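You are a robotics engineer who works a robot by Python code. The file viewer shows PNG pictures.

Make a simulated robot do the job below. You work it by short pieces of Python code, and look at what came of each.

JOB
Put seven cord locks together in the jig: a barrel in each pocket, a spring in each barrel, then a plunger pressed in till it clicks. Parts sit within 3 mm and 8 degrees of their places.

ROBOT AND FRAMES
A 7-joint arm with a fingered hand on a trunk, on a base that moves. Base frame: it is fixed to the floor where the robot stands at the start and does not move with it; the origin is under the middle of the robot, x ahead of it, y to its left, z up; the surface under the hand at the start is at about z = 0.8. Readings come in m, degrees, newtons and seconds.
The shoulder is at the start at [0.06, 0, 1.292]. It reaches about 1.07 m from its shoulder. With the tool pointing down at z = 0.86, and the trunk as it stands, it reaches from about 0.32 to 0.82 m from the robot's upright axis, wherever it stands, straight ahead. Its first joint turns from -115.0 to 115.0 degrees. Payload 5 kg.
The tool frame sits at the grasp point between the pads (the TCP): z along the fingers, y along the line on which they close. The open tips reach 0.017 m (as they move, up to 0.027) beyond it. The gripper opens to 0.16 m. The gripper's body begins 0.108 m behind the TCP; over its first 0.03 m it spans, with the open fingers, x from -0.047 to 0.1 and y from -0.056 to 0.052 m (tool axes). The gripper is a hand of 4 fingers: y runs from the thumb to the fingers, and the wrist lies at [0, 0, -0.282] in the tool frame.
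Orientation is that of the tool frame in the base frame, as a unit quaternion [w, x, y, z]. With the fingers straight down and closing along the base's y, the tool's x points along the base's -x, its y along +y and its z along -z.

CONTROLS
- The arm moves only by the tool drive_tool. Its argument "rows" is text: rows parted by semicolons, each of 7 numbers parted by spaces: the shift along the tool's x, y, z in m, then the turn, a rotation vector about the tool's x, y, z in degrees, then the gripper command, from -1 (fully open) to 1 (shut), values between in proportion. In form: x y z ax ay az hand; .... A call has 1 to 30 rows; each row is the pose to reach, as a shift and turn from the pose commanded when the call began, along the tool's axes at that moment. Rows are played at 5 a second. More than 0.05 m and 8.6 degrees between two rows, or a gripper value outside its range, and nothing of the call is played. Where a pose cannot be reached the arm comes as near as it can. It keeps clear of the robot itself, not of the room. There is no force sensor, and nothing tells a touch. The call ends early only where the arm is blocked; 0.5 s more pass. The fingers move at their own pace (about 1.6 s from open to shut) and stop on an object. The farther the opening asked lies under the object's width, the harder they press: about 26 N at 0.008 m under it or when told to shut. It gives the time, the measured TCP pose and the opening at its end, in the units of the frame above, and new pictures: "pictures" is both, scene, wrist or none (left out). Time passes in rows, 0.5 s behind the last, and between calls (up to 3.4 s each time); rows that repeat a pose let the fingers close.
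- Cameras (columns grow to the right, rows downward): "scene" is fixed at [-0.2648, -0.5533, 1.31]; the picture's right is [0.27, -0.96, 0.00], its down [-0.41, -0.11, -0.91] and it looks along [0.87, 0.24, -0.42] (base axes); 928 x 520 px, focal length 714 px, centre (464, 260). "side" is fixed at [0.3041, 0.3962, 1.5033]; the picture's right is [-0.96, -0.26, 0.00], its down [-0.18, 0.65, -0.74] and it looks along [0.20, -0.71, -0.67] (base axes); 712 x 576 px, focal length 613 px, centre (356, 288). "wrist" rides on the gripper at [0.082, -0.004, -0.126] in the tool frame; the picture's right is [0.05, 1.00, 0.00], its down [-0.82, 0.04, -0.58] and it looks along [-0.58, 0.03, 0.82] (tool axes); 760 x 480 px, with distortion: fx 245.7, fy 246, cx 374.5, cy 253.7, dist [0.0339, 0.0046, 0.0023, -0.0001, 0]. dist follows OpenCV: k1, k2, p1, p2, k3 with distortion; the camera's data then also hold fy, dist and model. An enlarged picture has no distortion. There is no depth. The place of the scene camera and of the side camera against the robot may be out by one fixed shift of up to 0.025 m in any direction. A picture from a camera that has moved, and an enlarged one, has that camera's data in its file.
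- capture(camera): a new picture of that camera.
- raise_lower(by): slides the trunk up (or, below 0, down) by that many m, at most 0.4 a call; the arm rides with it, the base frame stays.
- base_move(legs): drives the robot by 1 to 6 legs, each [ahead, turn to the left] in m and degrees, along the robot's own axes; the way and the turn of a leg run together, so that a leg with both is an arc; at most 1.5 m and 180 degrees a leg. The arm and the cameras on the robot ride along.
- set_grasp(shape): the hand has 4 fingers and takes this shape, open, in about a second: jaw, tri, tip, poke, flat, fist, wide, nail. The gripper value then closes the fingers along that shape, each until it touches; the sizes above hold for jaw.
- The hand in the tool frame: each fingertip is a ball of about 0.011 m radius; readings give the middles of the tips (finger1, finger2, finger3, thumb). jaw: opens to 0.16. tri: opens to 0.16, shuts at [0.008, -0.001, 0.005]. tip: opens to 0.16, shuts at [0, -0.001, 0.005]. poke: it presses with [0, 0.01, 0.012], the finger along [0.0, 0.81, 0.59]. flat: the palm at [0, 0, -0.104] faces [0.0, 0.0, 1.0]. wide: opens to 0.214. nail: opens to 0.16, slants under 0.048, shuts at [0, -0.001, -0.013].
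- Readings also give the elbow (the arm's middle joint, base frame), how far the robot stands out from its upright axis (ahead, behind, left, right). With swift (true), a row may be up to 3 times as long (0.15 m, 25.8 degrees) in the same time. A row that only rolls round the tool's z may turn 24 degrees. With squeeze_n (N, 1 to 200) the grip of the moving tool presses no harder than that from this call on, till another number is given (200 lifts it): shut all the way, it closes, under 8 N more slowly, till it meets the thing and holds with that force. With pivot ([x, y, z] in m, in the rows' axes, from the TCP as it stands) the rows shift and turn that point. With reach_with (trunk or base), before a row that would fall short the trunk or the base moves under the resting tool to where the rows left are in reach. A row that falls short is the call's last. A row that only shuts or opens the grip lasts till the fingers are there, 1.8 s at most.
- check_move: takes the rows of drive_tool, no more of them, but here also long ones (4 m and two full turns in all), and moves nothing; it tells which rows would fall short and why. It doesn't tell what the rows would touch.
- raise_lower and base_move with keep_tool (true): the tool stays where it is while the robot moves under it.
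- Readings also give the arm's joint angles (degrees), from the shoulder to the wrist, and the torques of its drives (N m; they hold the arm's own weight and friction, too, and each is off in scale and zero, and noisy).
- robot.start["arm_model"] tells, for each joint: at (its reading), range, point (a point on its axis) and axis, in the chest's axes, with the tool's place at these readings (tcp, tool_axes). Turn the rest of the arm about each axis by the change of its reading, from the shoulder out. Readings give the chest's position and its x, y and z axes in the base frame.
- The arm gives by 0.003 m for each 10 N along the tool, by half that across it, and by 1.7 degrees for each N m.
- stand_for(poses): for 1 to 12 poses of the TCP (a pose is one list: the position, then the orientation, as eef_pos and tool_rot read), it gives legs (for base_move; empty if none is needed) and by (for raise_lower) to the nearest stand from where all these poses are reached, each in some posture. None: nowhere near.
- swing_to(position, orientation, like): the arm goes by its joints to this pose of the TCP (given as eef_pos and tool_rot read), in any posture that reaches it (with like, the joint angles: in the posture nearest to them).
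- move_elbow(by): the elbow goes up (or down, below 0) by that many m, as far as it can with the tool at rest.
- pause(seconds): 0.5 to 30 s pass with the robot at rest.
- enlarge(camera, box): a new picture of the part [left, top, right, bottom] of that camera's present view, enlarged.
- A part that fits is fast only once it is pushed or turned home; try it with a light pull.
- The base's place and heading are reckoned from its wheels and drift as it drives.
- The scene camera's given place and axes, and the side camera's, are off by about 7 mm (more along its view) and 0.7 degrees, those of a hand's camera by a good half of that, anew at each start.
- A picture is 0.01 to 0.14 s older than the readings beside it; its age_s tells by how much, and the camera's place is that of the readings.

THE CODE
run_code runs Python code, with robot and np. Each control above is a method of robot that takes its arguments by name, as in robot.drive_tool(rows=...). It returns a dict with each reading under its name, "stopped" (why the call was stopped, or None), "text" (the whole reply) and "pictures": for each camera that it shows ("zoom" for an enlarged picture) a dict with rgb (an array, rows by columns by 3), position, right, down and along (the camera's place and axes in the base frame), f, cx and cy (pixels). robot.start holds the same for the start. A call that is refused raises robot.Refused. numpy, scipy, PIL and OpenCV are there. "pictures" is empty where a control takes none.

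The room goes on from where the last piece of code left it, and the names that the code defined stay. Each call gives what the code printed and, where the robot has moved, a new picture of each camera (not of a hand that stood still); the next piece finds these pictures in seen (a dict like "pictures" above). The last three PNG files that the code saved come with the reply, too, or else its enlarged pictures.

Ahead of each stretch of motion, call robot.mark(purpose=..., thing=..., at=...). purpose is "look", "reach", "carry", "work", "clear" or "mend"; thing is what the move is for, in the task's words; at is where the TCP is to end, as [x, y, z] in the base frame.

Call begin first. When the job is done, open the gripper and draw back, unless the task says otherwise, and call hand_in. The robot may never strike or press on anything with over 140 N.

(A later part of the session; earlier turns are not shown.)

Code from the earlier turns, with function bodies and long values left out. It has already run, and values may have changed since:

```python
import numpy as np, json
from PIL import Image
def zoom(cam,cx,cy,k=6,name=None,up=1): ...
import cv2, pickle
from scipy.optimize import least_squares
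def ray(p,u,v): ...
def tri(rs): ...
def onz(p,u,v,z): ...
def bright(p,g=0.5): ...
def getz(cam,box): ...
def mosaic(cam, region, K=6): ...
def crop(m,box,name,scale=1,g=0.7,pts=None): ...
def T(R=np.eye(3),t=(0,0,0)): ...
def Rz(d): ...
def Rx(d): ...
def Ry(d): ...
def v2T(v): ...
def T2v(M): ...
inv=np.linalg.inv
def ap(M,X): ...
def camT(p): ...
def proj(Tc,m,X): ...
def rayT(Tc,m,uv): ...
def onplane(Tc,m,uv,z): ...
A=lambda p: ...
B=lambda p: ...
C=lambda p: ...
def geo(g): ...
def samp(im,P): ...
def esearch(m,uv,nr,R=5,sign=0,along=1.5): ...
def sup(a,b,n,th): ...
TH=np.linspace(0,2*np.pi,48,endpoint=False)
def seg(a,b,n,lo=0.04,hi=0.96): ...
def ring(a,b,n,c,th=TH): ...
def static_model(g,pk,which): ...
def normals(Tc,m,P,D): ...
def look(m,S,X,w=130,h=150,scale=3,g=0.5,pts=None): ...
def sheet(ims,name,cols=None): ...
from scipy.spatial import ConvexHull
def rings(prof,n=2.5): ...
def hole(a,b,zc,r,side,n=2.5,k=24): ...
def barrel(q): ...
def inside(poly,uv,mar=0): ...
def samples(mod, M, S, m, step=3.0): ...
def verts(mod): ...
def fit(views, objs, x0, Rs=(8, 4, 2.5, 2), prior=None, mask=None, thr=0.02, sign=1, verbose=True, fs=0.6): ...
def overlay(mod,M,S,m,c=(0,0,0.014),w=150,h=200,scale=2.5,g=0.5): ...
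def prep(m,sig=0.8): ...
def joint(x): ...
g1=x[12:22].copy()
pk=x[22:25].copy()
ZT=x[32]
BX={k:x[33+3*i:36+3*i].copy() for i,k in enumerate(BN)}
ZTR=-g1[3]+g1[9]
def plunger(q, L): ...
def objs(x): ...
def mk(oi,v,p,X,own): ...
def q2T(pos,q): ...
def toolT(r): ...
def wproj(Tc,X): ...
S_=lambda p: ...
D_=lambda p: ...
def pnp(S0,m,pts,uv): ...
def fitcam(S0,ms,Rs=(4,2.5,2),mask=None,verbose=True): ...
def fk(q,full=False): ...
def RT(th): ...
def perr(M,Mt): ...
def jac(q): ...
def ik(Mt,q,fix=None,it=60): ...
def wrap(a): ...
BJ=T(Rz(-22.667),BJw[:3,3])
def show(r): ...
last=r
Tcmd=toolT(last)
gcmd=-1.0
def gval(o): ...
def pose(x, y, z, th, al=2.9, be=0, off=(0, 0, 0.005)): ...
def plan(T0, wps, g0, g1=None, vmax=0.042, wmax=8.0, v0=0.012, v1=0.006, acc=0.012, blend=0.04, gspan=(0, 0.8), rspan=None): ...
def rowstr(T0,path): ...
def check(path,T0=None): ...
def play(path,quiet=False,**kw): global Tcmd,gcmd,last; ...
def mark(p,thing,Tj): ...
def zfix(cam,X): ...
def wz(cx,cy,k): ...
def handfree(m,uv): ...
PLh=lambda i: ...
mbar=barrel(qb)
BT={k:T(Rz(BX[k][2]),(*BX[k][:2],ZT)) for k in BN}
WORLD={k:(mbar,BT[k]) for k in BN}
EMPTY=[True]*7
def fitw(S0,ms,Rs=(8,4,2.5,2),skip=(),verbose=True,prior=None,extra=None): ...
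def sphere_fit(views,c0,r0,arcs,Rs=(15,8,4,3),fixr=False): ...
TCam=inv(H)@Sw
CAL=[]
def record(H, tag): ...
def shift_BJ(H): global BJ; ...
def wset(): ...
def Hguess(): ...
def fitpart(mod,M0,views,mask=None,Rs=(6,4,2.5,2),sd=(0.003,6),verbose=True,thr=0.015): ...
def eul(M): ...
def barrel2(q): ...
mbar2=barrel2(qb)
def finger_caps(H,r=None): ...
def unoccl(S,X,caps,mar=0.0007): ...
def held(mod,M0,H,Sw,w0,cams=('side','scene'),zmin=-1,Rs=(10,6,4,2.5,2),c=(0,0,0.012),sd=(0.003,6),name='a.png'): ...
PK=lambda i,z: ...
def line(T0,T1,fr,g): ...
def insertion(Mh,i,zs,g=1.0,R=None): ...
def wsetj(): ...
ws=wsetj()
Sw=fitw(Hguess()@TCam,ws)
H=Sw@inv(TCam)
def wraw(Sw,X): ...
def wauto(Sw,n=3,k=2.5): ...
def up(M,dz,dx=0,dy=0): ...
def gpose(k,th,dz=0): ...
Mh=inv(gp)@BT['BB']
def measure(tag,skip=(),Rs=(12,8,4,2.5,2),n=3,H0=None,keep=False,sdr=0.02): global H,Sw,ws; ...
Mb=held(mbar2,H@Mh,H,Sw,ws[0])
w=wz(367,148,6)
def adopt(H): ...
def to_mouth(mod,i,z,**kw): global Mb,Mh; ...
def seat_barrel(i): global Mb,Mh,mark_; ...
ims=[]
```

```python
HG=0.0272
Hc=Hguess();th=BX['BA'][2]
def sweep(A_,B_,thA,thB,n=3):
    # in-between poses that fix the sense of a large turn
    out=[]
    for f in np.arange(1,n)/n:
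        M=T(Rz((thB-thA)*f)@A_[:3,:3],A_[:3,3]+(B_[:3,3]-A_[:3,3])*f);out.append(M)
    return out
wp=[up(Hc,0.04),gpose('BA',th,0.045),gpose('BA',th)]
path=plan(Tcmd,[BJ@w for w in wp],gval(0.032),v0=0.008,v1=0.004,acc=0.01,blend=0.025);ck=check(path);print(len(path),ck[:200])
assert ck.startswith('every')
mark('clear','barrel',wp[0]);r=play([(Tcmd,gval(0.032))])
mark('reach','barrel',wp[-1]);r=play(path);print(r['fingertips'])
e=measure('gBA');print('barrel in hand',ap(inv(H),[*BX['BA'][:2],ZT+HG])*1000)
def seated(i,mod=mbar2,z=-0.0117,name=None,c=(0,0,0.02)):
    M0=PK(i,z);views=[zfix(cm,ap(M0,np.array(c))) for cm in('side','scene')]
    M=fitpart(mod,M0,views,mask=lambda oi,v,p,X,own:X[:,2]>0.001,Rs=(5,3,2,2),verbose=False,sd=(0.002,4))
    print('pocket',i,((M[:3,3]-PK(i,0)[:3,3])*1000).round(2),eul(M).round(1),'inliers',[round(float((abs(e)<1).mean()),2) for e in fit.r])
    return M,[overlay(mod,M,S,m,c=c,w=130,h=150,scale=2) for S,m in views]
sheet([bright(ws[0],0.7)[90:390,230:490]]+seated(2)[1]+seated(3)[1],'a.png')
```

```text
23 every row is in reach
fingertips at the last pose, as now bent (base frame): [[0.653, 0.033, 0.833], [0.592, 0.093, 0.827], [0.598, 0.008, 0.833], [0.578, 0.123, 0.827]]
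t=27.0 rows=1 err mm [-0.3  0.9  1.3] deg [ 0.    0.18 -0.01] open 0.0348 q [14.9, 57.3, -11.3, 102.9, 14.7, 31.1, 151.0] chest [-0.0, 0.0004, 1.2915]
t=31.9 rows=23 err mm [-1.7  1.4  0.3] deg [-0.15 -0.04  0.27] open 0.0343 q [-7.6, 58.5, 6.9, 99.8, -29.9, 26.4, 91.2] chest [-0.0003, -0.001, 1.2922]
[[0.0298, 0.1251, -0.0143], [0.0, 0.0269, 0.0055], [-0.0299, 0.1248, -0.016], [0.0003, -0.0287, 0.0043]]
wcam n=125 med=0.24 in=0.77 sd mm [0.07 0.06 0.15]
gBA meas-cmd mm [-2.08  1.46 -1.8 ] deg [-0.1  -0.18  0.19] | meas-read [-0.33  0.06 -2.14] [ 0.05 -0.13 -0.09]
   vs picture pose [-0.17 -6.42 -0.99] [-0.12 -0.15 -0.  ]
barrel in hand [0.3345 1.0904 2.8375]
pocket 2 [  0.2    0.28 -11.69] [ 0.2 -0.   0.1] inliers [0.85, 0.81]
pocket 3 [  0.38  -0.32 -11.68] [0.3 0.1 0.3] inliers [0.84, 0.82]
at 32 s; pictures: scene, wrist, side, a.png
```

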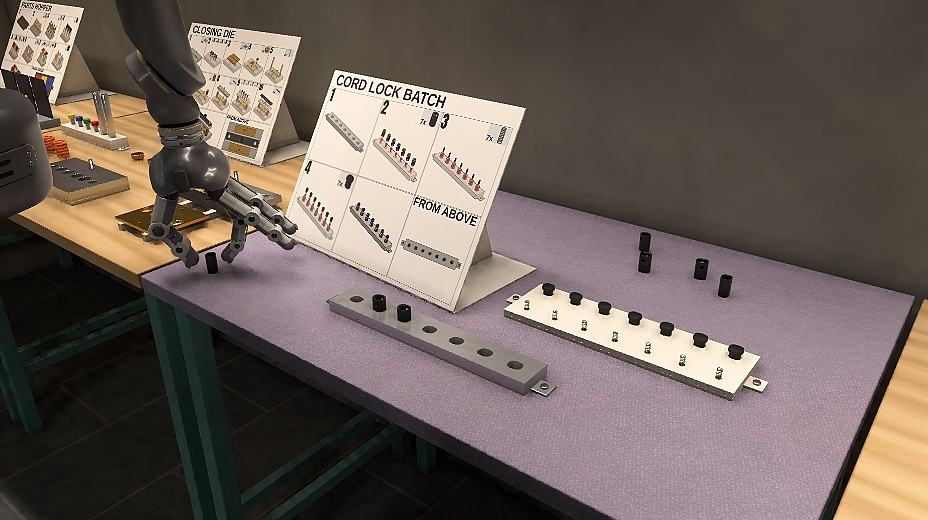

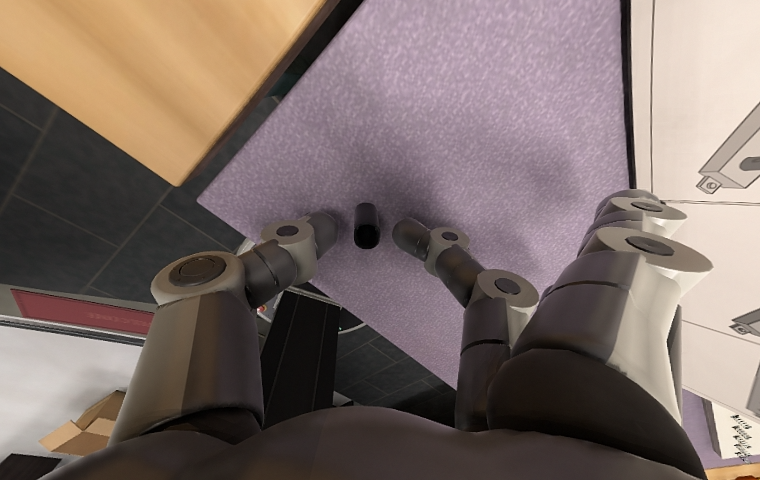

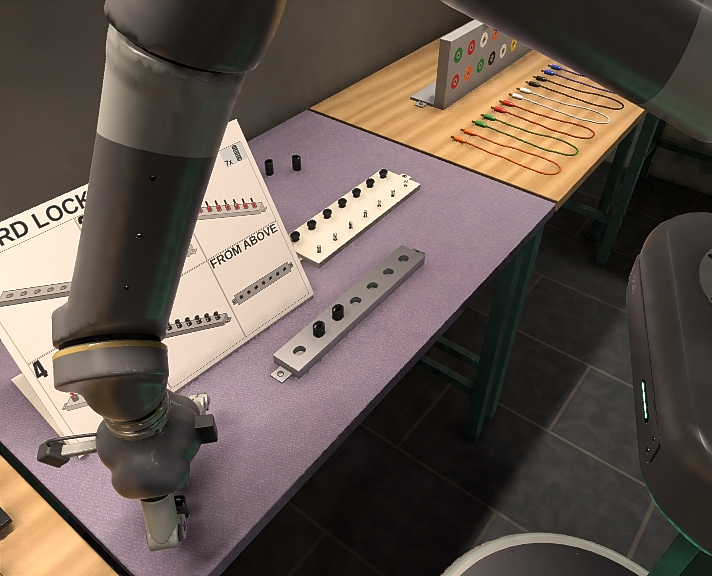

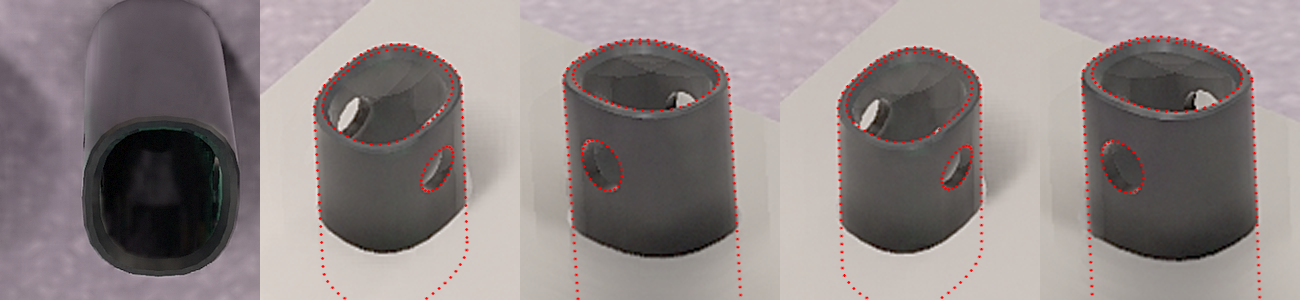

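```python
def balls(H,S,m):
    ft=ap(H,np.array(last['fingertips']));out=[]
    for c,r_ in((ft[1],0.0108),(ft[3],0.0127)):
        d=c-S[:3,3];d/=np.linalg.norm(d);e1=np.cross(d,[0,0,1.]);e1/=np.linalg.norm(e1);e2=np.cross(d,e1)
        out.append(proj(S,m,c+r_*(np.cos(TH)[:,None]*e1+np.sin(TH)[:,None]*e2)))
    return np.vstack(out)
S,m=zfix('scene',H[:3,3]);ws[0]['rs']=1.5
Mb=fitpart(mbar2,BT['BA'],[(Sw,ws[0]),(S,m)],Rs=(4,3,2));print(Mb[:3,3]*1000,BT['BA'][:3,3]*1000,eul(Mb))
sheet([look(m,S,H[:3,3]+(0,0,-0.008),400,260,2.5,0.6,pts=balls(H,S,m)),crop(ws[0],(0,0,760,480),None,1,0.6,np.vstack([balls(H,Sw,ws[0]),samples(mbar2,BT['BA'],Sw,ws[0],6)[3]]))],'a.png',1)
```

```text
fit [(0, 0, 265, 0.54, 0.68), (0, 1, 163, 0.66, 0.66)]
[-51.6925 405.2186 -17.6908] [-51.7905 405.2202 -17.7021] [ -0.2089   0.8608 136.8944]
at 32 s; pictures: a.png
```

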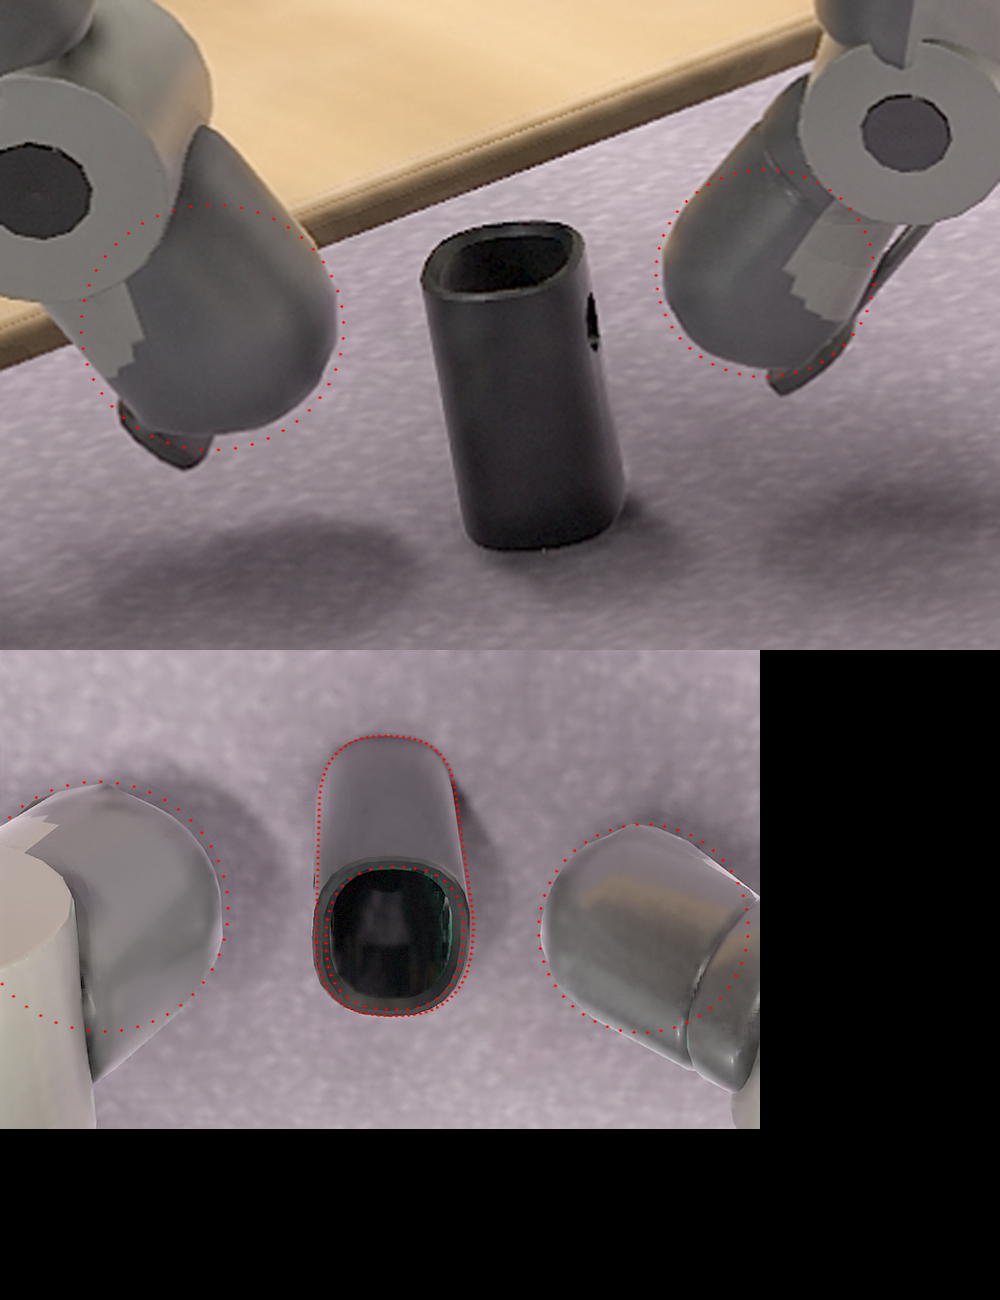

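```python
BJ_jig=CAL[-3]['BJ'].copy()
H=T(np.eye(3),-0.001*(BT['BA'][:3,3]-Sw[:3,3])/np.linalg.norm(BT['BA'][:3,3]-Sw[:3,3]))@H
def grip_and_carry(k,th,i,vias=(),lift=0.05,corr=True):
    global Mh,Mb,BJ
    shift_BJ(H);gp=gpose(k,th)
    r=play([(BJ@gp,gval(0.028)),(BJ@gp,1.0),(BJ@gp,1.0)],squeeze_n=12);print(r['fingertips'])
    del WORLD[k]
    Mh=inv(gp)@T(Rz(th),BT[k][:3,3])
    tgt=PK(i,0.004)@inv(Mh)
    wp=[BJ@up(gp,lift)];BJ=BJ_jig.copy()
    wp+=[BJ@v for v in vias]+[BJ@up(tgt,0.034),BJ@tgt]
    path=plan(Tcmd,wp,1.0,v0=0.006,v1=0.004,acc=0.009,blend=0.022);ck=check(path);print(len(path),ck[:30]);assert ck.startswith('every'),ck
    mark('carry','barrel',PK(i,-0.012)@inv(Mh));r=play(path);print(r['fingertips'])
    measure('hovp%d'%i);Mb=held(mbar2,H@Mh,H,Sw,ws[0])
grip_and_carry('BA',th,1)
```

```text
t=34.0 rows=3 err mm [-2.3  1.1 -0.5] deg [-0.15 -0.04  0.27] open 0.0127 q [-7.2, 58.3, 6.9, 99.9, -29.9, 26.4, 90.9] chest [-0.0005, -0.0012, 1.2921]
[[0.0297, 0.1071, -0.0008], [-0.001, 0.0143, 0.0053], [-0.0296, 0.1077, -0.0006], [0.0001, -0.0192, 0.0038]]
24 every row is in reach
fingerti
t=39.3 rows=24 err mm [-1.2  0.5  1.1] deg [ 0.01 -0.01  0.49] open 0.0127 q [7.4, 54.8, -13.9, 106.0, 20.3, 29.7, 153.1] chest [-0.0004, -0.0014, 1.292]
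[[0.0306, 0.1, 0.0034], [-0.001, 0.0143, 0.0053], [-0.0296, 0.1002, 0.0037], [0.0001, -0.0192, 0.0038]]
wcam n=113 med=0.80 in=0.57 sd mm [0.08 0.07 0.15]
hovp1 meas-cmd mm [ 0.04 -1.87 -1.16] deg [-0.16  0.41 -0.36] | meas-read [ 1.24 -2.41 -2.24] [-0.17  0.42 -0.85]
   vs picture pose [-6.3   2.13 -0.46] [-0.06  0.5  -0.69]
fit [(0, 0, 155, 0.32, 0.94), (0, 1, 59, 0.54, 0.64), (0, 2, 19, 1.56, 0.26)]
part mm [  0.14 132.77   2.83] deg [-1.02 -1.58 -4.89]
at 39 s; pictures: scene, wrist, side, a.png
```

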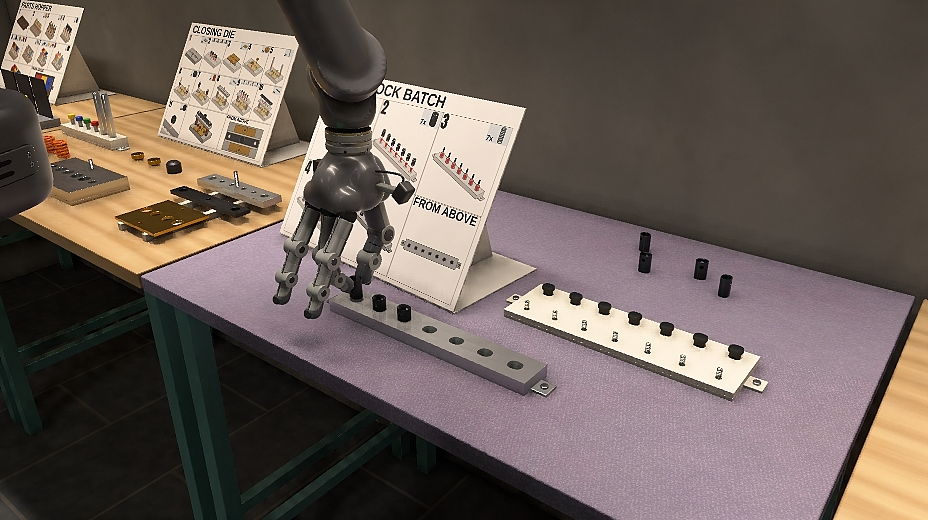

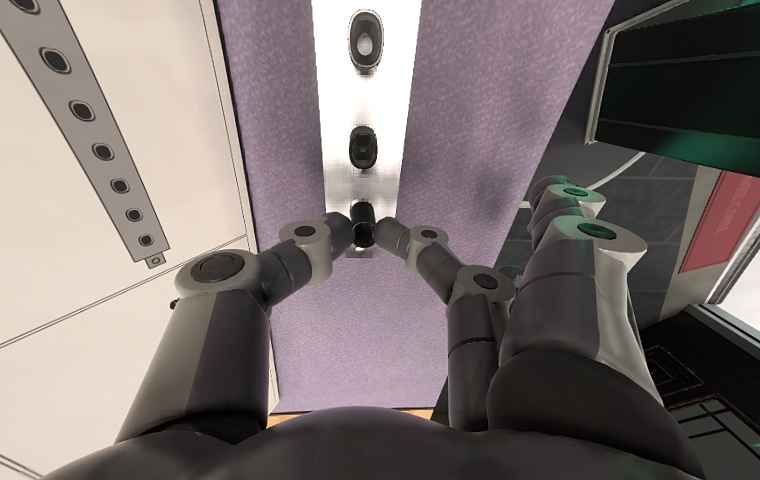

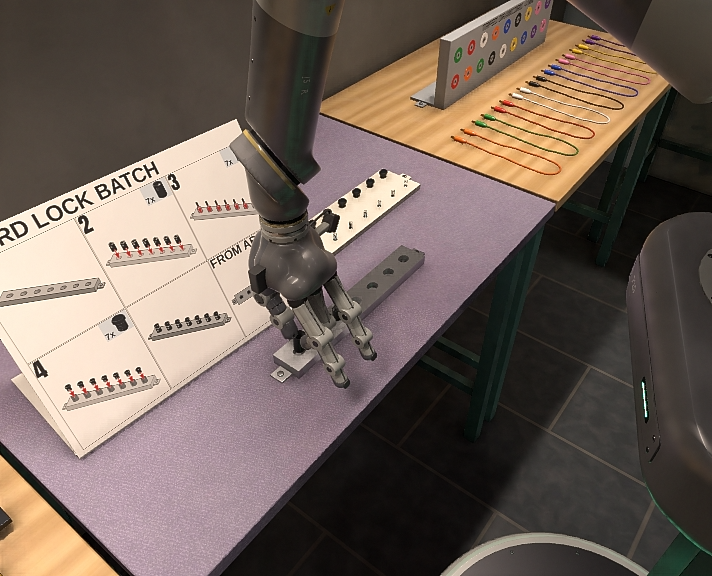

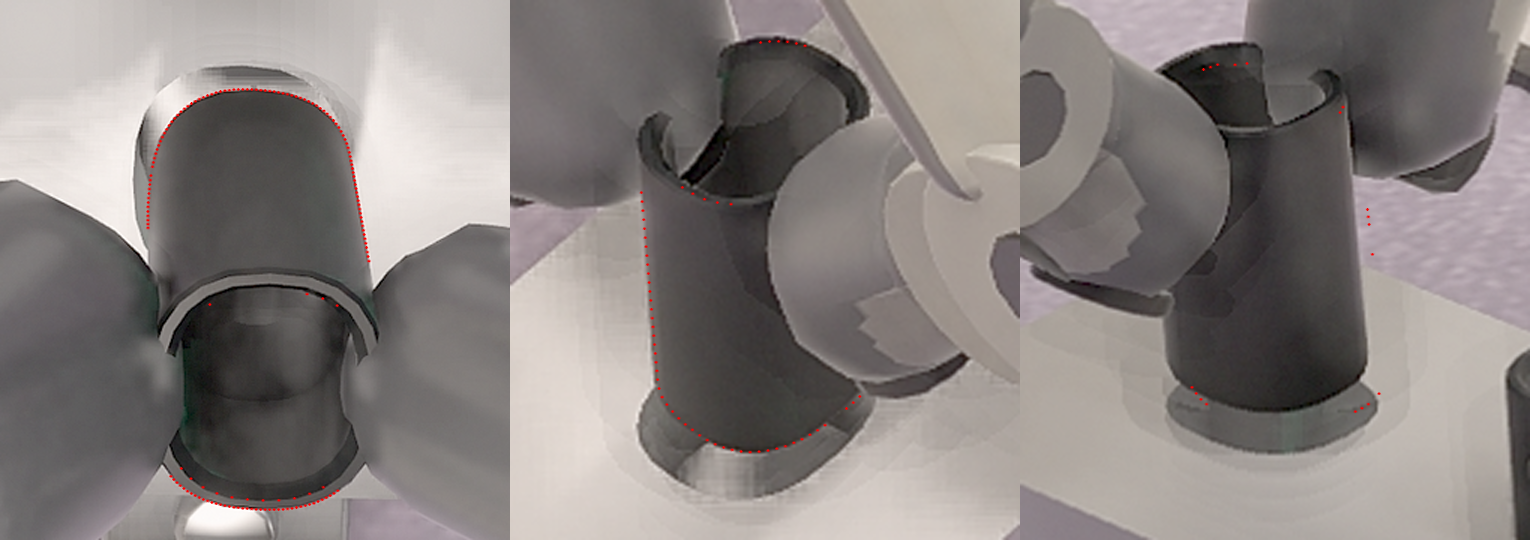

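```python
mjig=dict(mbar);mjig['zmin']=0.003
JB={}
def seat_measure(i):
    M,ims=seated(i);JB[i]=M;WORLD['J%d'%i]=(mjig,M);return ims
JB[2]=T(np.eye(3),(0.0002,0.09028,-0.01169));JB[3]=T(Rz(0.3),(0.00038,0.04468-0.0001,-0.01168))
for i in(2,3): WORLD['J%d'%i]=(mjig,JB[i])
def fitw(S0,ms,Rs=(8,4,2.5,2),skip=(),verbose=True,prior=None,extra=None):
    S=S0.copy();P,D=static_model(g1,pk,'wrist');keep=np.ones(len(P),bool)
    for i in range(7): keep[48*i:48*i+48]=EMPTY[i]
    P,D=P[keep],D[keep]
    for R in Rs:
        obs=[]
        for m in ms:
            Rr=R*max(1,m['f']/750)
            fr=((P-S[:3,3])@S[:3,2])>0.05
            uv,nr=normals(S,m,P[fr],D[fr]);ok=handfree(m,uv)&(uv>5).all(1)&(uv<(755,475)).all(1)
            if extra is not None: ok&=extra(S,m,uv)
            if ok.any():
                off,stg=esearch(m,uv[ok],nr[ok],Rr);k=stg>0.012
                obs.append((m,P[fr][ok][k],(uv[ok]+nr[ok]*off[:,None])[k],nr[ok][k]))
            for nm,(mod,M) in WORLD.items():
                if nm in skip or (M[:3,3]-S[:3,3])@S[:3,2]<0.05: continue
                c=proj(S,m,M[:3,3])
                if not(-60<c[0]<820 and -60<c[1]<540): continue
                i,j,t,p,nr,own=samples(mod,M,S,m,6);V=ap(M,verts(mod));X=V[i]*(1-t)+V[j]*t
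                ok=(own>=0)&handfree(m,p)&(p>5).all(1)&(p<(755,475)).all(1)&(X[:,2]>mod.get('zmin',ZTR+0.001 if nm[0]=='P' else -1))
                if extra is not None: ok&=extra(S,m,p)
                if not ok.any(): continue
                off,stg=esearch(m,p[ok],nr[ok],Rr,1);k=stg>0.02
                obs.append((m,X[ok][k],(p[ok]+nr[ok]*off[:,None])[k],nr[ok][k]))
        fs=max(0.4,R/4)
        def res(x):
            Sx=S@v2T(x);r=np.concatenate([((proj(Sx,m,p)-q)*n).sum(1) for m,p,q,n in obs]);res.r=r
            r=[np.sign(r)*fs*np.sqrt(np.log1p((r/fs)**2))]
            if prior is not None:
                e=T2v(inv(S0)@Sx);r+=[e[:3]/prior[0]*0.5,e[3:]/np.radians(prior[1])*0.5]
            return np.concatenate(r)
        s=least_squares(res,np.zeros(6),x_scale=[1e-3]*3+[5e-3]*3);res(s.x);S=S@v2T(s.x)
    C=np.linalg.pinv(s.jac.T@s.jac)*0.3**2
    fitw.q=(len(res.r),np.median(abs(res.r)),(abs(res.r)<1).mean())
    if verbose: print('wcam n=%d med=%.2f in=%.2f'%fitw.q,'sd mm',(np.sqrt(np.diag(C))[:3]*1000).round(2))
    return S
HELD=None
def notheld(S,m,uv):
    if HELD is None: return np.ones(len(uv),bool)
    mod,Mh_=HELD;p=proj(TCam,m,ap(Mh_,np.vstack(mod['hulls'])));pl=p[ConvexHull(p).vertices]
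    return ~inside(pl,uv,-0.0025*m['f']/0.16)
def measure(tag,skip=(),Rs=(12,8,4,2.5,2),n=3,H0=None,keep=False,sdr=0.03):
    global ws,Sw,H
    S0=(Hguess() if H0 is None else H0)@TCam
    if not keep: ws=wauto(S0,n)
    Rw=(inv(BJ)@camT(ws[0]))[:3,:3]; Hr=T(Rw@TCam[:3,:3].T,(Hguess() if H0 is None else H0)[:3,3]);S0=Hr@TCam
    Sw=fitw(S0,ws,Rs=Rs,skip=skip,prior=(0.002,sdr),extra=notheld);H=Sw@inv(TCam);e=record(H,tag);CAL[-1]['camT']=camT(ws[0]);CAL[-1]['BJ']=BJ.copy();CAL[-1]['q']=fitw.q
    return e
def held(mod,M0,H,Sw,w0,cams=('side','scene'),zmin=-1,Rs=(10,6,4,2.5,2),c=(0,0,0.012),sd=(0.003,6),name='a.png',ww=0.7):
    w0['rs']=1.5;w0['w']=ww;views=[(Sw,w0)]+[zfix(cm,ap(M0,np.array(c))) for cm in cams];caps=finger_caps(H)
    mk=lambda oi,v,p,X,own:unoccl(views[v][0],X,caps)&(X[:,2]>zmin)
    pr=lambda y:np.r_[y[:3]/sd[0]*0.5,y[3:6]/np.radians(sd[1])*0.5,y[6:]/0.0003]
    ob=lambda x:[(mod,T(np.eye(3),x[6:9])@M0@v2T(x[:6]),[0]),(mod,M0@v2T(x[:6]),range(1,len(views)))]
    x=fit(views,ob,np.zeros(9),Rs=Rs,prior=pr,mask=mk,thr=0.015);M=M0@v2T(x[:6]);ims=[]
    for v,(S,m) in enumerate(views):
        o=[o for o in fit.obs if o[1]==v][0];V=ap(ob(x)[min(v,1)][1],verts(mod));pts=proj(S,m,V[o[2]]*(1-o[4])+V[o[3]]*o[4])
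        ims.append(look(m,S,ap(M,np.array(c)),*((340,360,1.2) if v==0 else (170,180,2.4) if m['f']<4000 else (204,216,2)),0.55,pts=pts))
    if name: sheet(ims,name)
    held.views=views;held.ims=ims;held.d=x[6:]
    print('part mm',(M[:3,3]*1000).round(2),'deg',eul(M).round(2),'wrist disagrees',(x[6:]*1000).round(2));return M
HELD=(mbar,Mh);CAL.pop()
measure('hovp1');Mb=held(mbar2,H@Mh,H,Sw,ws[0])
```

```text
wcam n=206 med=0.16 in=0.97 sd mm [0.04 0.05 0.03]
hovp1 meas-cmd mm [-1.1  -0.12 -0.78] deg [-0.08 -0.05  0.31] | meas-read [ 0.11 -0.66 -1.86] [-0.09 -0.05 -0.18]
fit [(0, 0, 161, 0.2, 0.99), (1, 1, 62, 0.12, 0.95), (1, 2, 91, 0.17, 0.91)]
part mm [ -0.8  134.22   4.62] deg [ 0.24 -1.4  -0.49] wrist disagrees [-0.03 -0.29  0.32]
at 39 s; pictures: a.png
```

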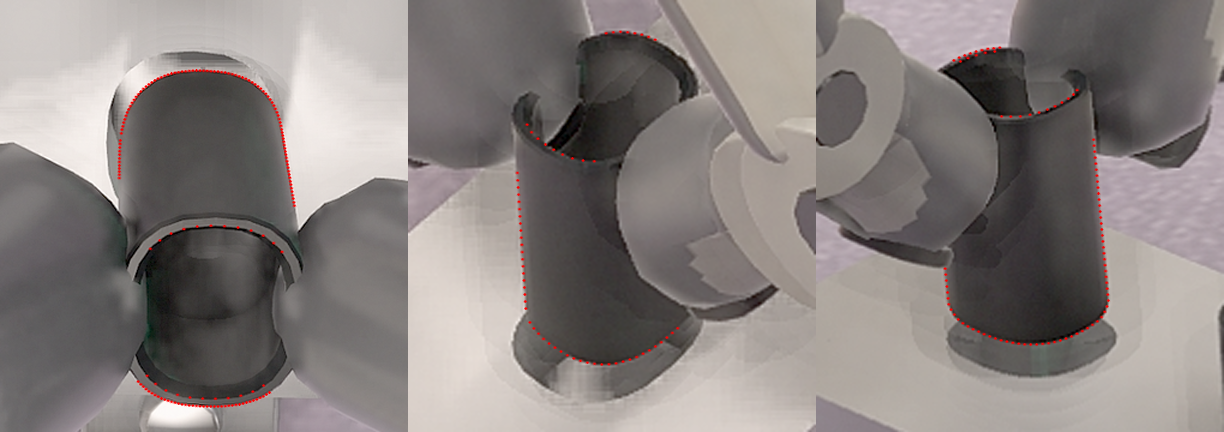

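```python
print((inv(H)@Mb), eul(inv(Mh)@inv(H)@Mb),(inv(Mh)@inv(H)@Mb)[:3,3]*1000)
DMh=inv(Mh)@inv(H)@Mb
seat_barrel(1)
```

```text
[[ 0.0139 -0.9999  0.0052  0.0006]
 [-0.9972 -0.0135  0.074  -0.0031]
 [-0.074  -0.0062 -0.9972  0.0303]
 [ 0.      0.      0.      1.    ]] [ 0.3167 -1.3417 -0.7955] [ 0.2699 -0.625   1.4014]
t=40.1 rows=2 err mm [-0.6  1.2  1.7] deg [ 0.07 -0.2  -0.08] open 0.0127 q [6.8, 55.8, -14.6, 104.4, 19.3, 32.0, 153.4] chest [-0.0005, -0.0011, 1.292]
wcam n=182 med=0.12 in=0.99 sd mm [0.04 0.05 0.03]
mouth1 meas-cmd mm [0.33 0.6  0.6 ] deg [-0.06 -0.22 -0.11] | meas-read [ 0.91 -0.62 -1.06] [-0.13 -0.02 -0.03]
fit [(0, 0, 161, 0.21, 0.94), (1, 1, 60, 0.1, 0.95), (1, 2, 90, 0.14, 0.9)]
part mm [  0.27 135.54   1.81] deg [ 0.03 -0.19 -0.25] wrist disagrees [ 0.12 -0.24  0.46]
t=40.9 rows=2 err mm [0.9 0.8 0.6] deg [-0.29  0.03  0.16] open 0.0127 q [6.4, 56.1, -15.0, 103.9, 18.7, 32.7, 153.3] chest [-0.0006, -0.0014, 1.292]
wcam n=174 med=0.12 in=1.00 sd mm [0.04 0.05 0.03]
mouth1 meas-cmd mm [ 0.23 -0.31  0.19] deg [-0.37  0.01  0.15] | meas-read [-0.65 -1.06 -0.38] [-0.07 -0.01 -0.01]
fit [(0, 0, 164, 0.23, 0.9), (1, 1, 57, 0.29, 0.91), (1, 2, 88, 0.25, 0.86)]
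part mm [  0.3  134.2    1.47] deg [-1.78  0.11  2.58] wrist disagrees [ 0.2  -1.85  2.49]
not lined up
at 41 s; pictures: scene, wrist, side, a.png
```

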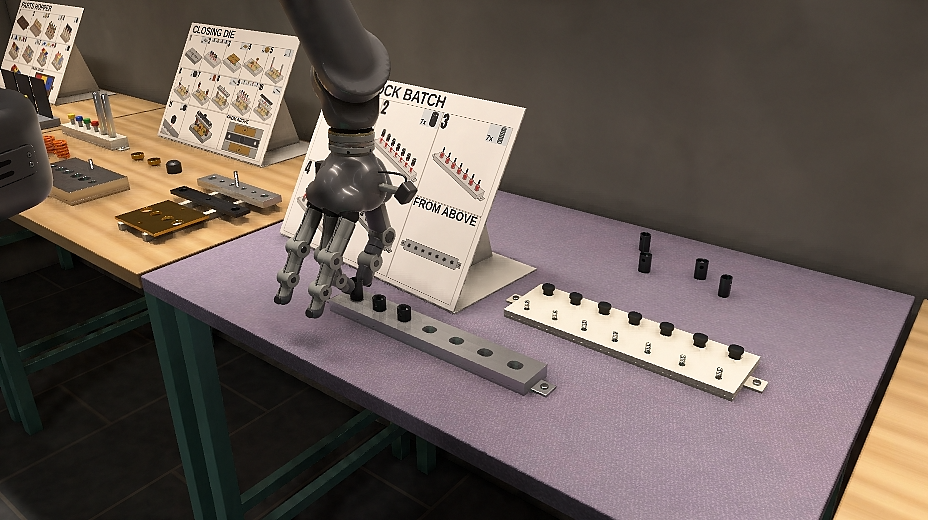

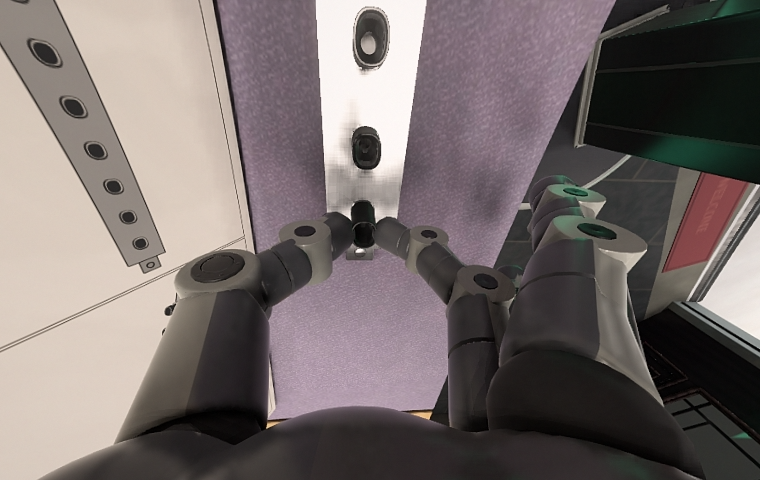

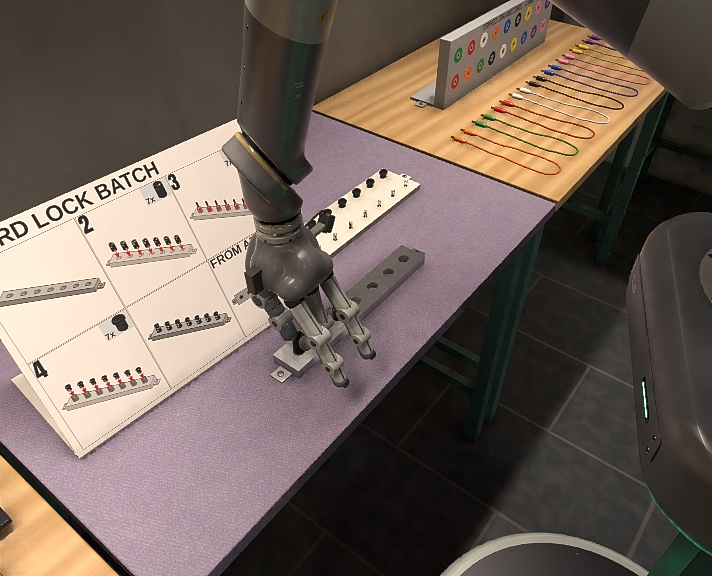

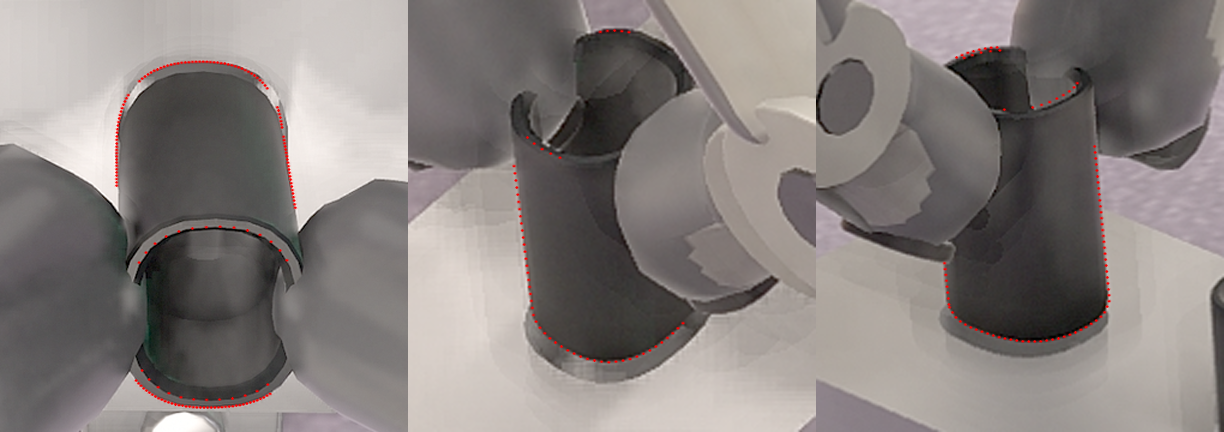

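```python
def seat_barrel(i):
    global Mh,Mb,HELD
    for it in range(3):
        d=Mb[:2,3]-PK(i,0)[:2,3];ea=eul(Mb)
        if np.abs(d).max()<(0.00045 if it==0 else 0.0006) and np.abs(ea[:2]).max()<1.2 and abs(ea[2])<2.5: break
        if it==1: print('not lined up');return False
        to_mouth(mbar2,i,0.0013);measure('mouth%d'%i,n=2,Rs=(8,4,2.5,2));Mb=held(mbar2,H@Mh,H,Sw,ws[0],Rs=(3,2,2),name=None)
    Mh=inv(H)@Mb;shift_BJ(H);A_=adopt(H);z0=Mb[2,3]
    zs=[z for z in (0.0012,-0.0012,-0.005,-0.0095,-0.012) if z<z0-0.0015]
    play([(A_@PK(i,z)@inv(Mh),gcmd) for z in zs]);EMPTY[i-1]=False
    measure('in%d'%i,n=2,Rs=(8,4,2.5,2));Mb=held(mbar2,H@Mh,H,Sw,ws[0],zmin=0.001,c=(0,0,0.02),name='b.png',Rs=(4,3,2,2));return True
Mb=held(mbar2,H@Mh,H,Sw,ws[0],Rs=(3,2,2))
d=Mb[:2,3]-PK(1,0)[:2,3]
if np.abs(d).max()<0.00045: seat_barrel(1)
```

```text
fit [(0, 0, 158, 0.18, 0.89), (1, 1, 60, 0.08, 0.93), (1, 2, 91, 0.18, 0.88)]
part mm [  0.25 134.42   1.52] deg [-0.32  0.25  0.21] wrist disagrees [-0.02 -0.11  0.4 ]
at 41 s; pictures: a.png
```

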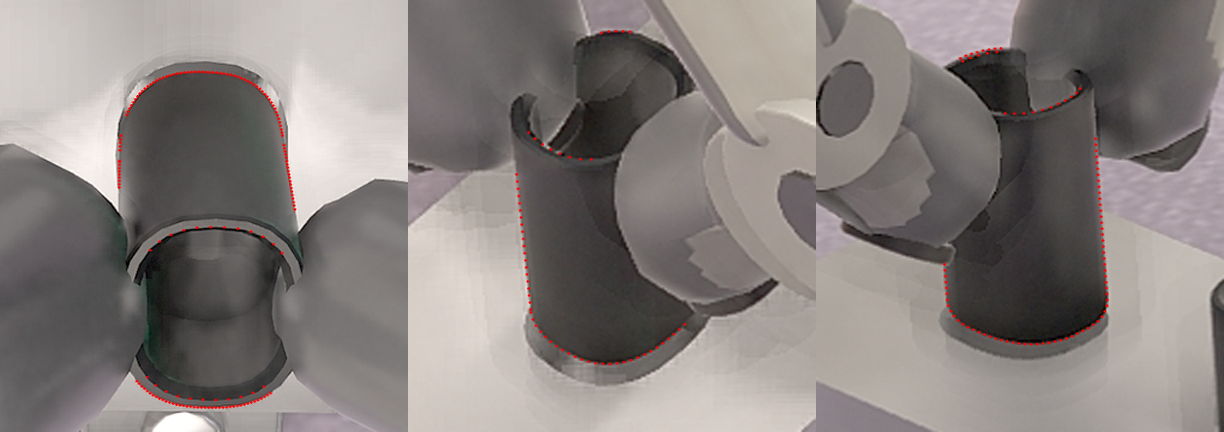

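```python
def push_in(i):
    global Mh,Mb
    Mh=inv(H)@Mb;shift_BJ(H);A_=adopt(H);z0=Mb[2,3]
    zs=[z for z in (0.0022,0.0006,-0.0015,-0.005,-0.0095,-0.012) if z<z0-0.0006]
    play([(A_@PK(i,z)@inv(Mh),gcmd) for z in zs]);EMPTY[i-1]=False
    measure('in%d'%i,n=2,Rs=(8,4,2.5,2));Mb=held(mbar2,H@Mh,H,Sw,ws[0],zmin=0.001,c=(0,0,0.02),name='b.png',Rs=(4,3,2,2))
push_in(1)
```

```text
t=42.3 rows=5 err mm [-0.3  0.5  0.7] deg [ 0.17  0.03 -0.08] open 0.0116 q [7.6, 57.5, -13.9, 103.5, 20.2, 31.2, 152.7] chest [-0.0006, -0.0013, 1.292]
wcam n=188 med=0.14 in=0.97 sd mm [0.04 0.04 0.03]
in1 meas-cmd mm [-0.33 -0.74  0.65] deg [ 0.03  0.1  -0.2 ] | meas-read [-0.08 -1.23 -0.03] [-0.14  0.07 -0.12]
fit [(0, 0, 68, 0.15, 1.0), (1, 1, 20, 0.11, 0.85), (1, 2, 42, 0.36, 0.86)]
part mm [ -0.1  134.59 -11.47] deg [ 0.18 -1.93 -0.43] wrist disagrees [-0.   -0.1   0.18]
at 42 s; pictures: scene, wrist, side, b.png
```

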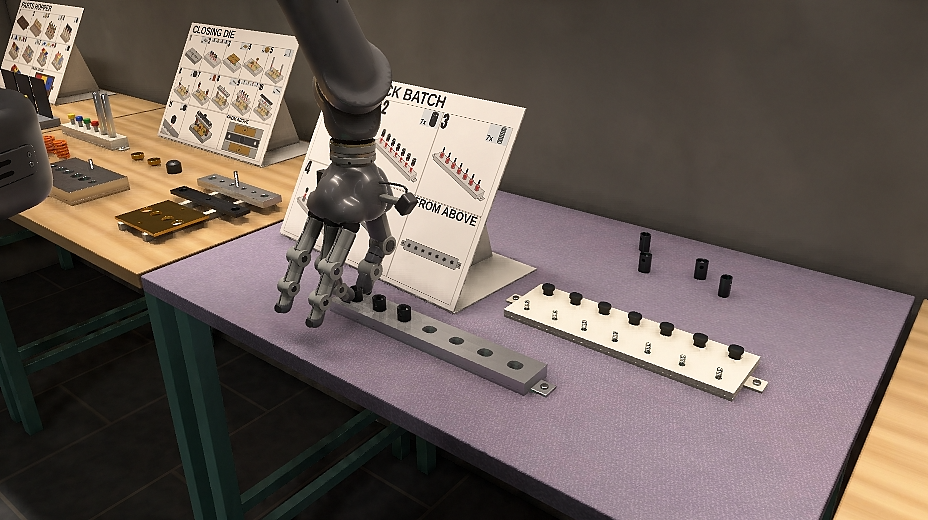

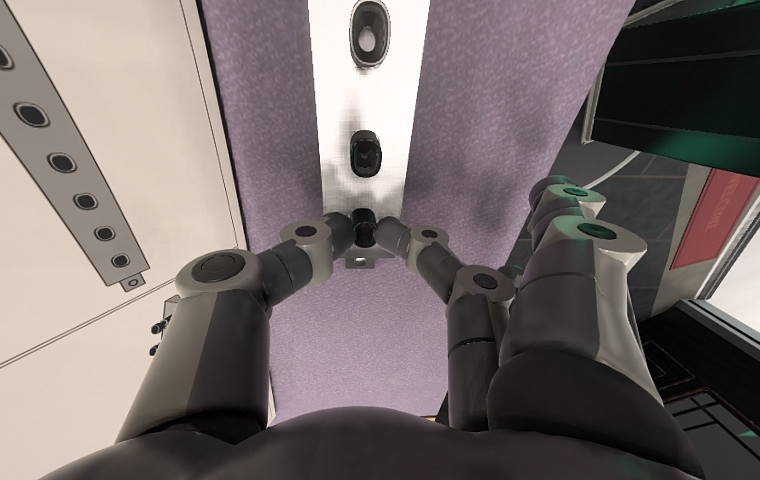

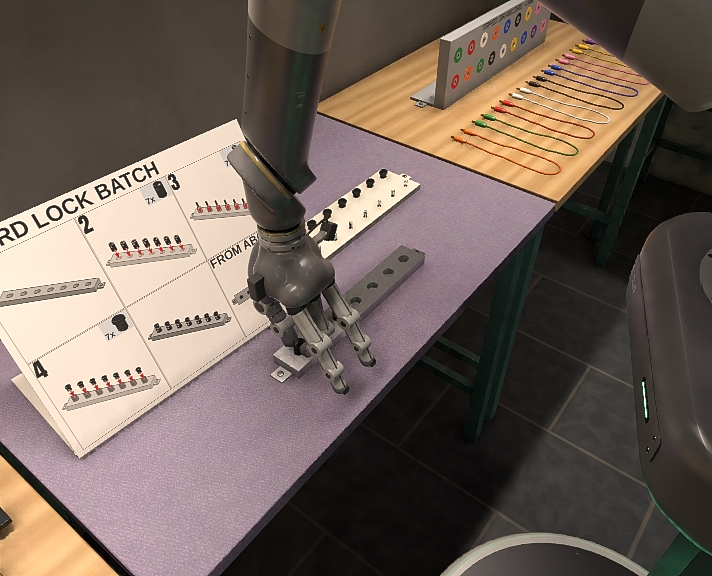

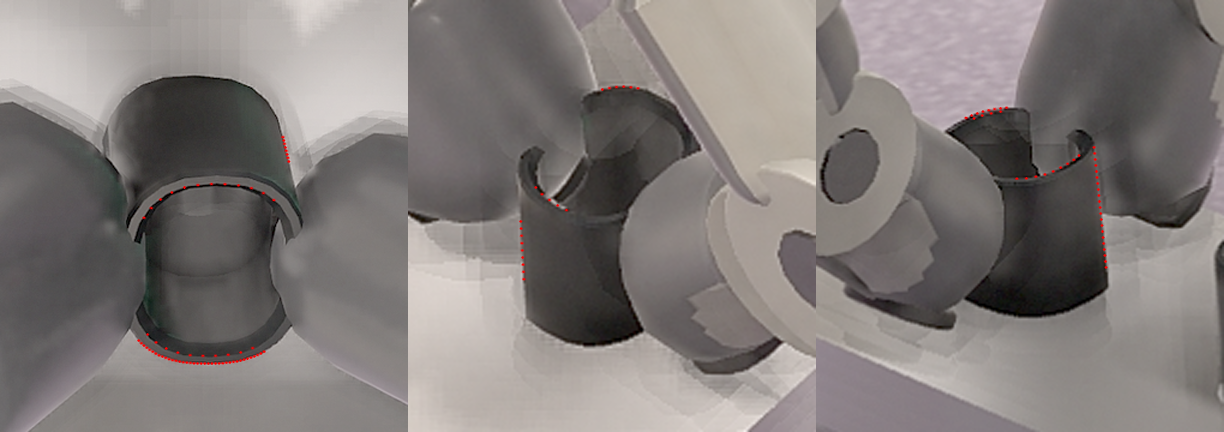

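```python
HELD=None
print(inv(BJ)[:3,3],last['robot x, y, heading'])
Hc=Hguess();wp=[up(Hc,0.035),up(Hc,0.065,-0.005,-0.02)]
mark('clear','barrel',wp[-1]);r=play([(Tcmd,gval(0.032))])
r=play(plan(Tcmd,[BJ@w for w in wp],gcmd,v0=0.008,v1=0.012,acc=0.012,blend=0.02))
Tpre=Tcmd.copy();rpre=last
mark('reach','barrel',gpose('B4',BX['B4'][2]))
r=robot.base_move(legs=[[0,-29.5],[0.215,0]]);last=r;print(r['text'])
```

```text
[-0.5517  0.0807 -0.8177] [0.0022, 0.0, -0.1]
t=43.8 rows=1 err mm [-0.3 -0.4 -0.7] deg [ 0.14  0.18 -0.14] open 0.0323 q [7.7, 57.7, -13.8, 103.3, 20.1, 31.3, 152.6] chest [-0.0004, -0.0013, 1.292]
t=45.1 rows=4 err mm [-1.4 -0.5 -1. ] deg [ 0.14  0.18 -0.14] open 0.0306 q [7.1, 49.3, -17.3, 107.9, 17.4, 36.4, 150.0] chest [-0.0004, -0.0013, 1.292]
clock: 48.5
eef_pos: [0.5559, -0.5149, 0.9008]
tool_rot: [-0.011, -0.329, 0.944, 0.036]
opening: 0.0306
shape: tip
fingertips: [[0.0301, 0.125, -0.0142], [-0.0002, 0.0268, 0.0072], [-0.0297, 0.1248, -0.0158], [0.0003, -0.0274, 0.0039]]
joint angles: [7.0, 49.4, -17.3, 107.9, 17.4, 36.4, 150.0]
joint torques: [-0.01, -22.69, -2.68, -7.52, -0.38, 0.3, -0.03]
elbow: [0.4932, -0.3336, 1.5181]
trunk travel left (down, up): [-0.901, 0.089]
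robot x, y, heading: [0.1927, -0.106, -29.0]
stands out: [0.605, 0.302, 0.345, 0.345]
chest position: [0.1919, -0.1074, 1.2925]
chest axes: [[0.8718, -0.4899, -0.0005], [0.4899, 0.8718, 0.0], [0.0005, -0.0003, 1.0]]
at 48 s; pictures: scene, wrist, side
```

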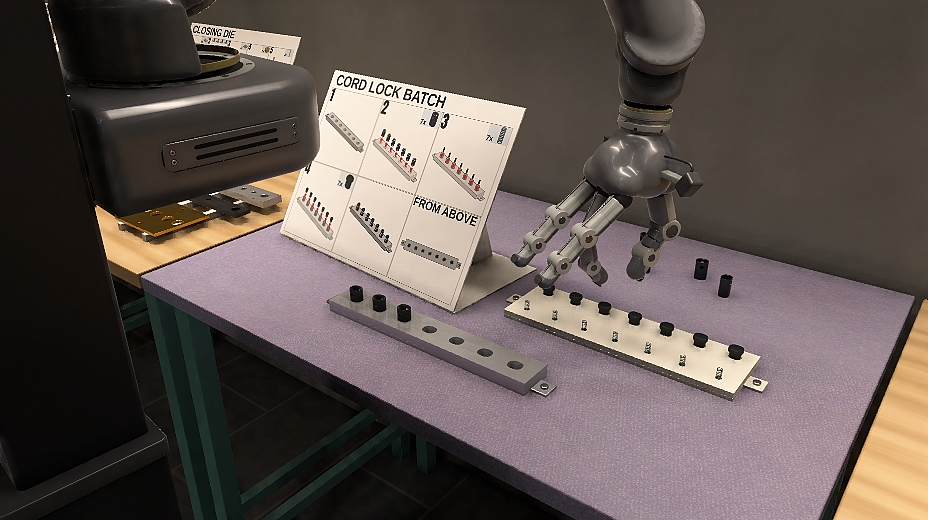

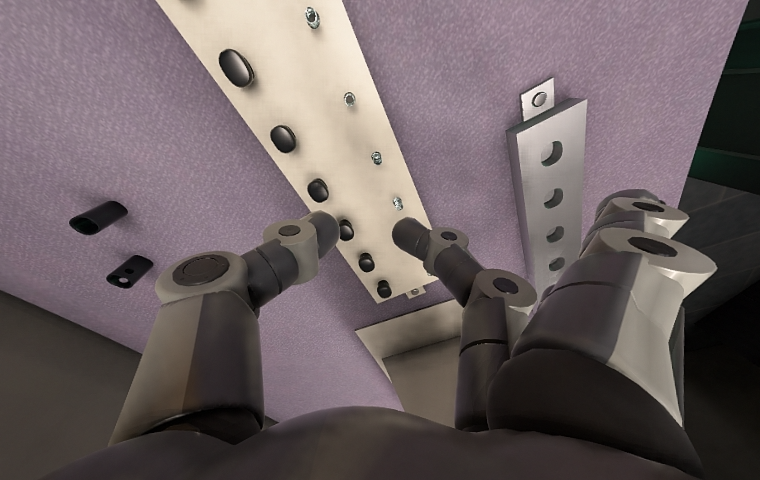

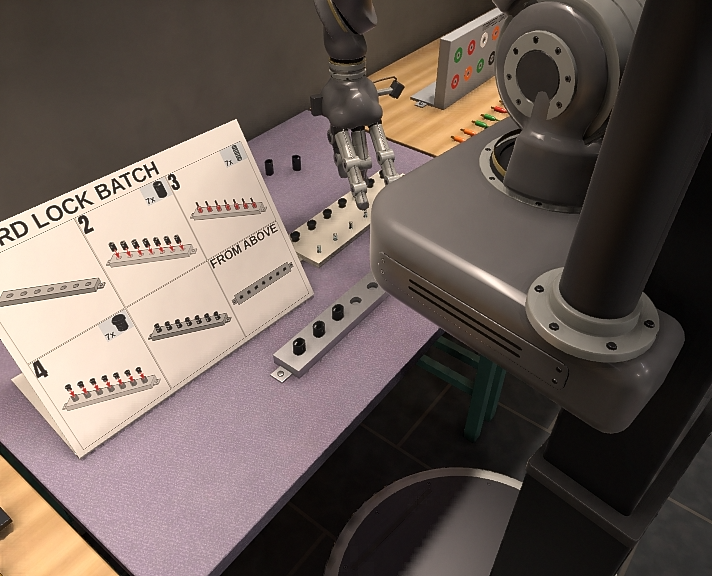

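```python
Tcmd=toolT(last)
S0=inv(BJ)@Tcmd@TCam;ws=wauto(S0,4);Sw=fitw(S0,ws,Rs=(25,15,8,4,2.5,2));H=Sw@inv(TCam)
X=camT(ws[0])@inv(Sw);print(eul(X),X[:3,3]);print('H',H[:3,3],eul(H))
BJ=T(Rz(eul(X)[2]),(0,0,0));shift_BJ(H);print(BJ);record(H,'afterbase')
print('robot',ap(inv(BJ),last['chest position']))
ims=seat_measure(1)
for k,th in(('B4',BX['B4'][2]),('B4',BX['B4'][2]+180),('B5',0.8),('B6',20),('B7',89.2)):
    Hc=Hguess();wp=[gpose(k,th,0.055),gpose(k,th)]
    if th>100: wp=[pose(0.3,-0.15,0.08,50)]+wp
    path=plan(Tcmd,[BJ@w for w in wp],gval(0.032),v0=0.01,v1=0.004,acc=0.01,blend=0.03);print(k,th,len(path),check(path[-30:]).split('\n')[0])
```

```text
wcam n=652 med=0.11 in=0.94 sd mm [0.02 0.05 0.02]
[  0.0503  -0.1801 -22.3952] [ 0.4845 -0.2919  0.8169]
H [ 0.1551 -0.1845  0.0818] [ 175.4766    0.061  -119.1595]
[[ 0.9246  0.381   0.      0.4828]
 [-0.381   0.9246 -0.     -0.2852]
 [-0.      0.      1.      0.819 ]
 [ 0.      0.      0.      1.    ]]
afterbase meas-cmd mm [ 0.  0. -0.] deg [0.01 0.24 0.02] | meas-read [ 0.  0. -0.] [0.01 0.24 0.02]
robot [-0.3367  0.0535  0.4735]
pocket 1 [  0.02  -0.53 -11.7 ] [ 0.   0.1 -0.4] inliers [0.89, 0.81]
B4 -37.65200502291565 11 every row is in reach
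B4 142.34799497708434 26 every row is in reach
B5 0.8 10 every row is in reach
B6 20 11 every row is in reach
B7 89.2 20 every row is in reach
at 48 s; pictures: scene, wrist, side, 205_zoom.png, 206_zoom.png, 207_zoom.png
```

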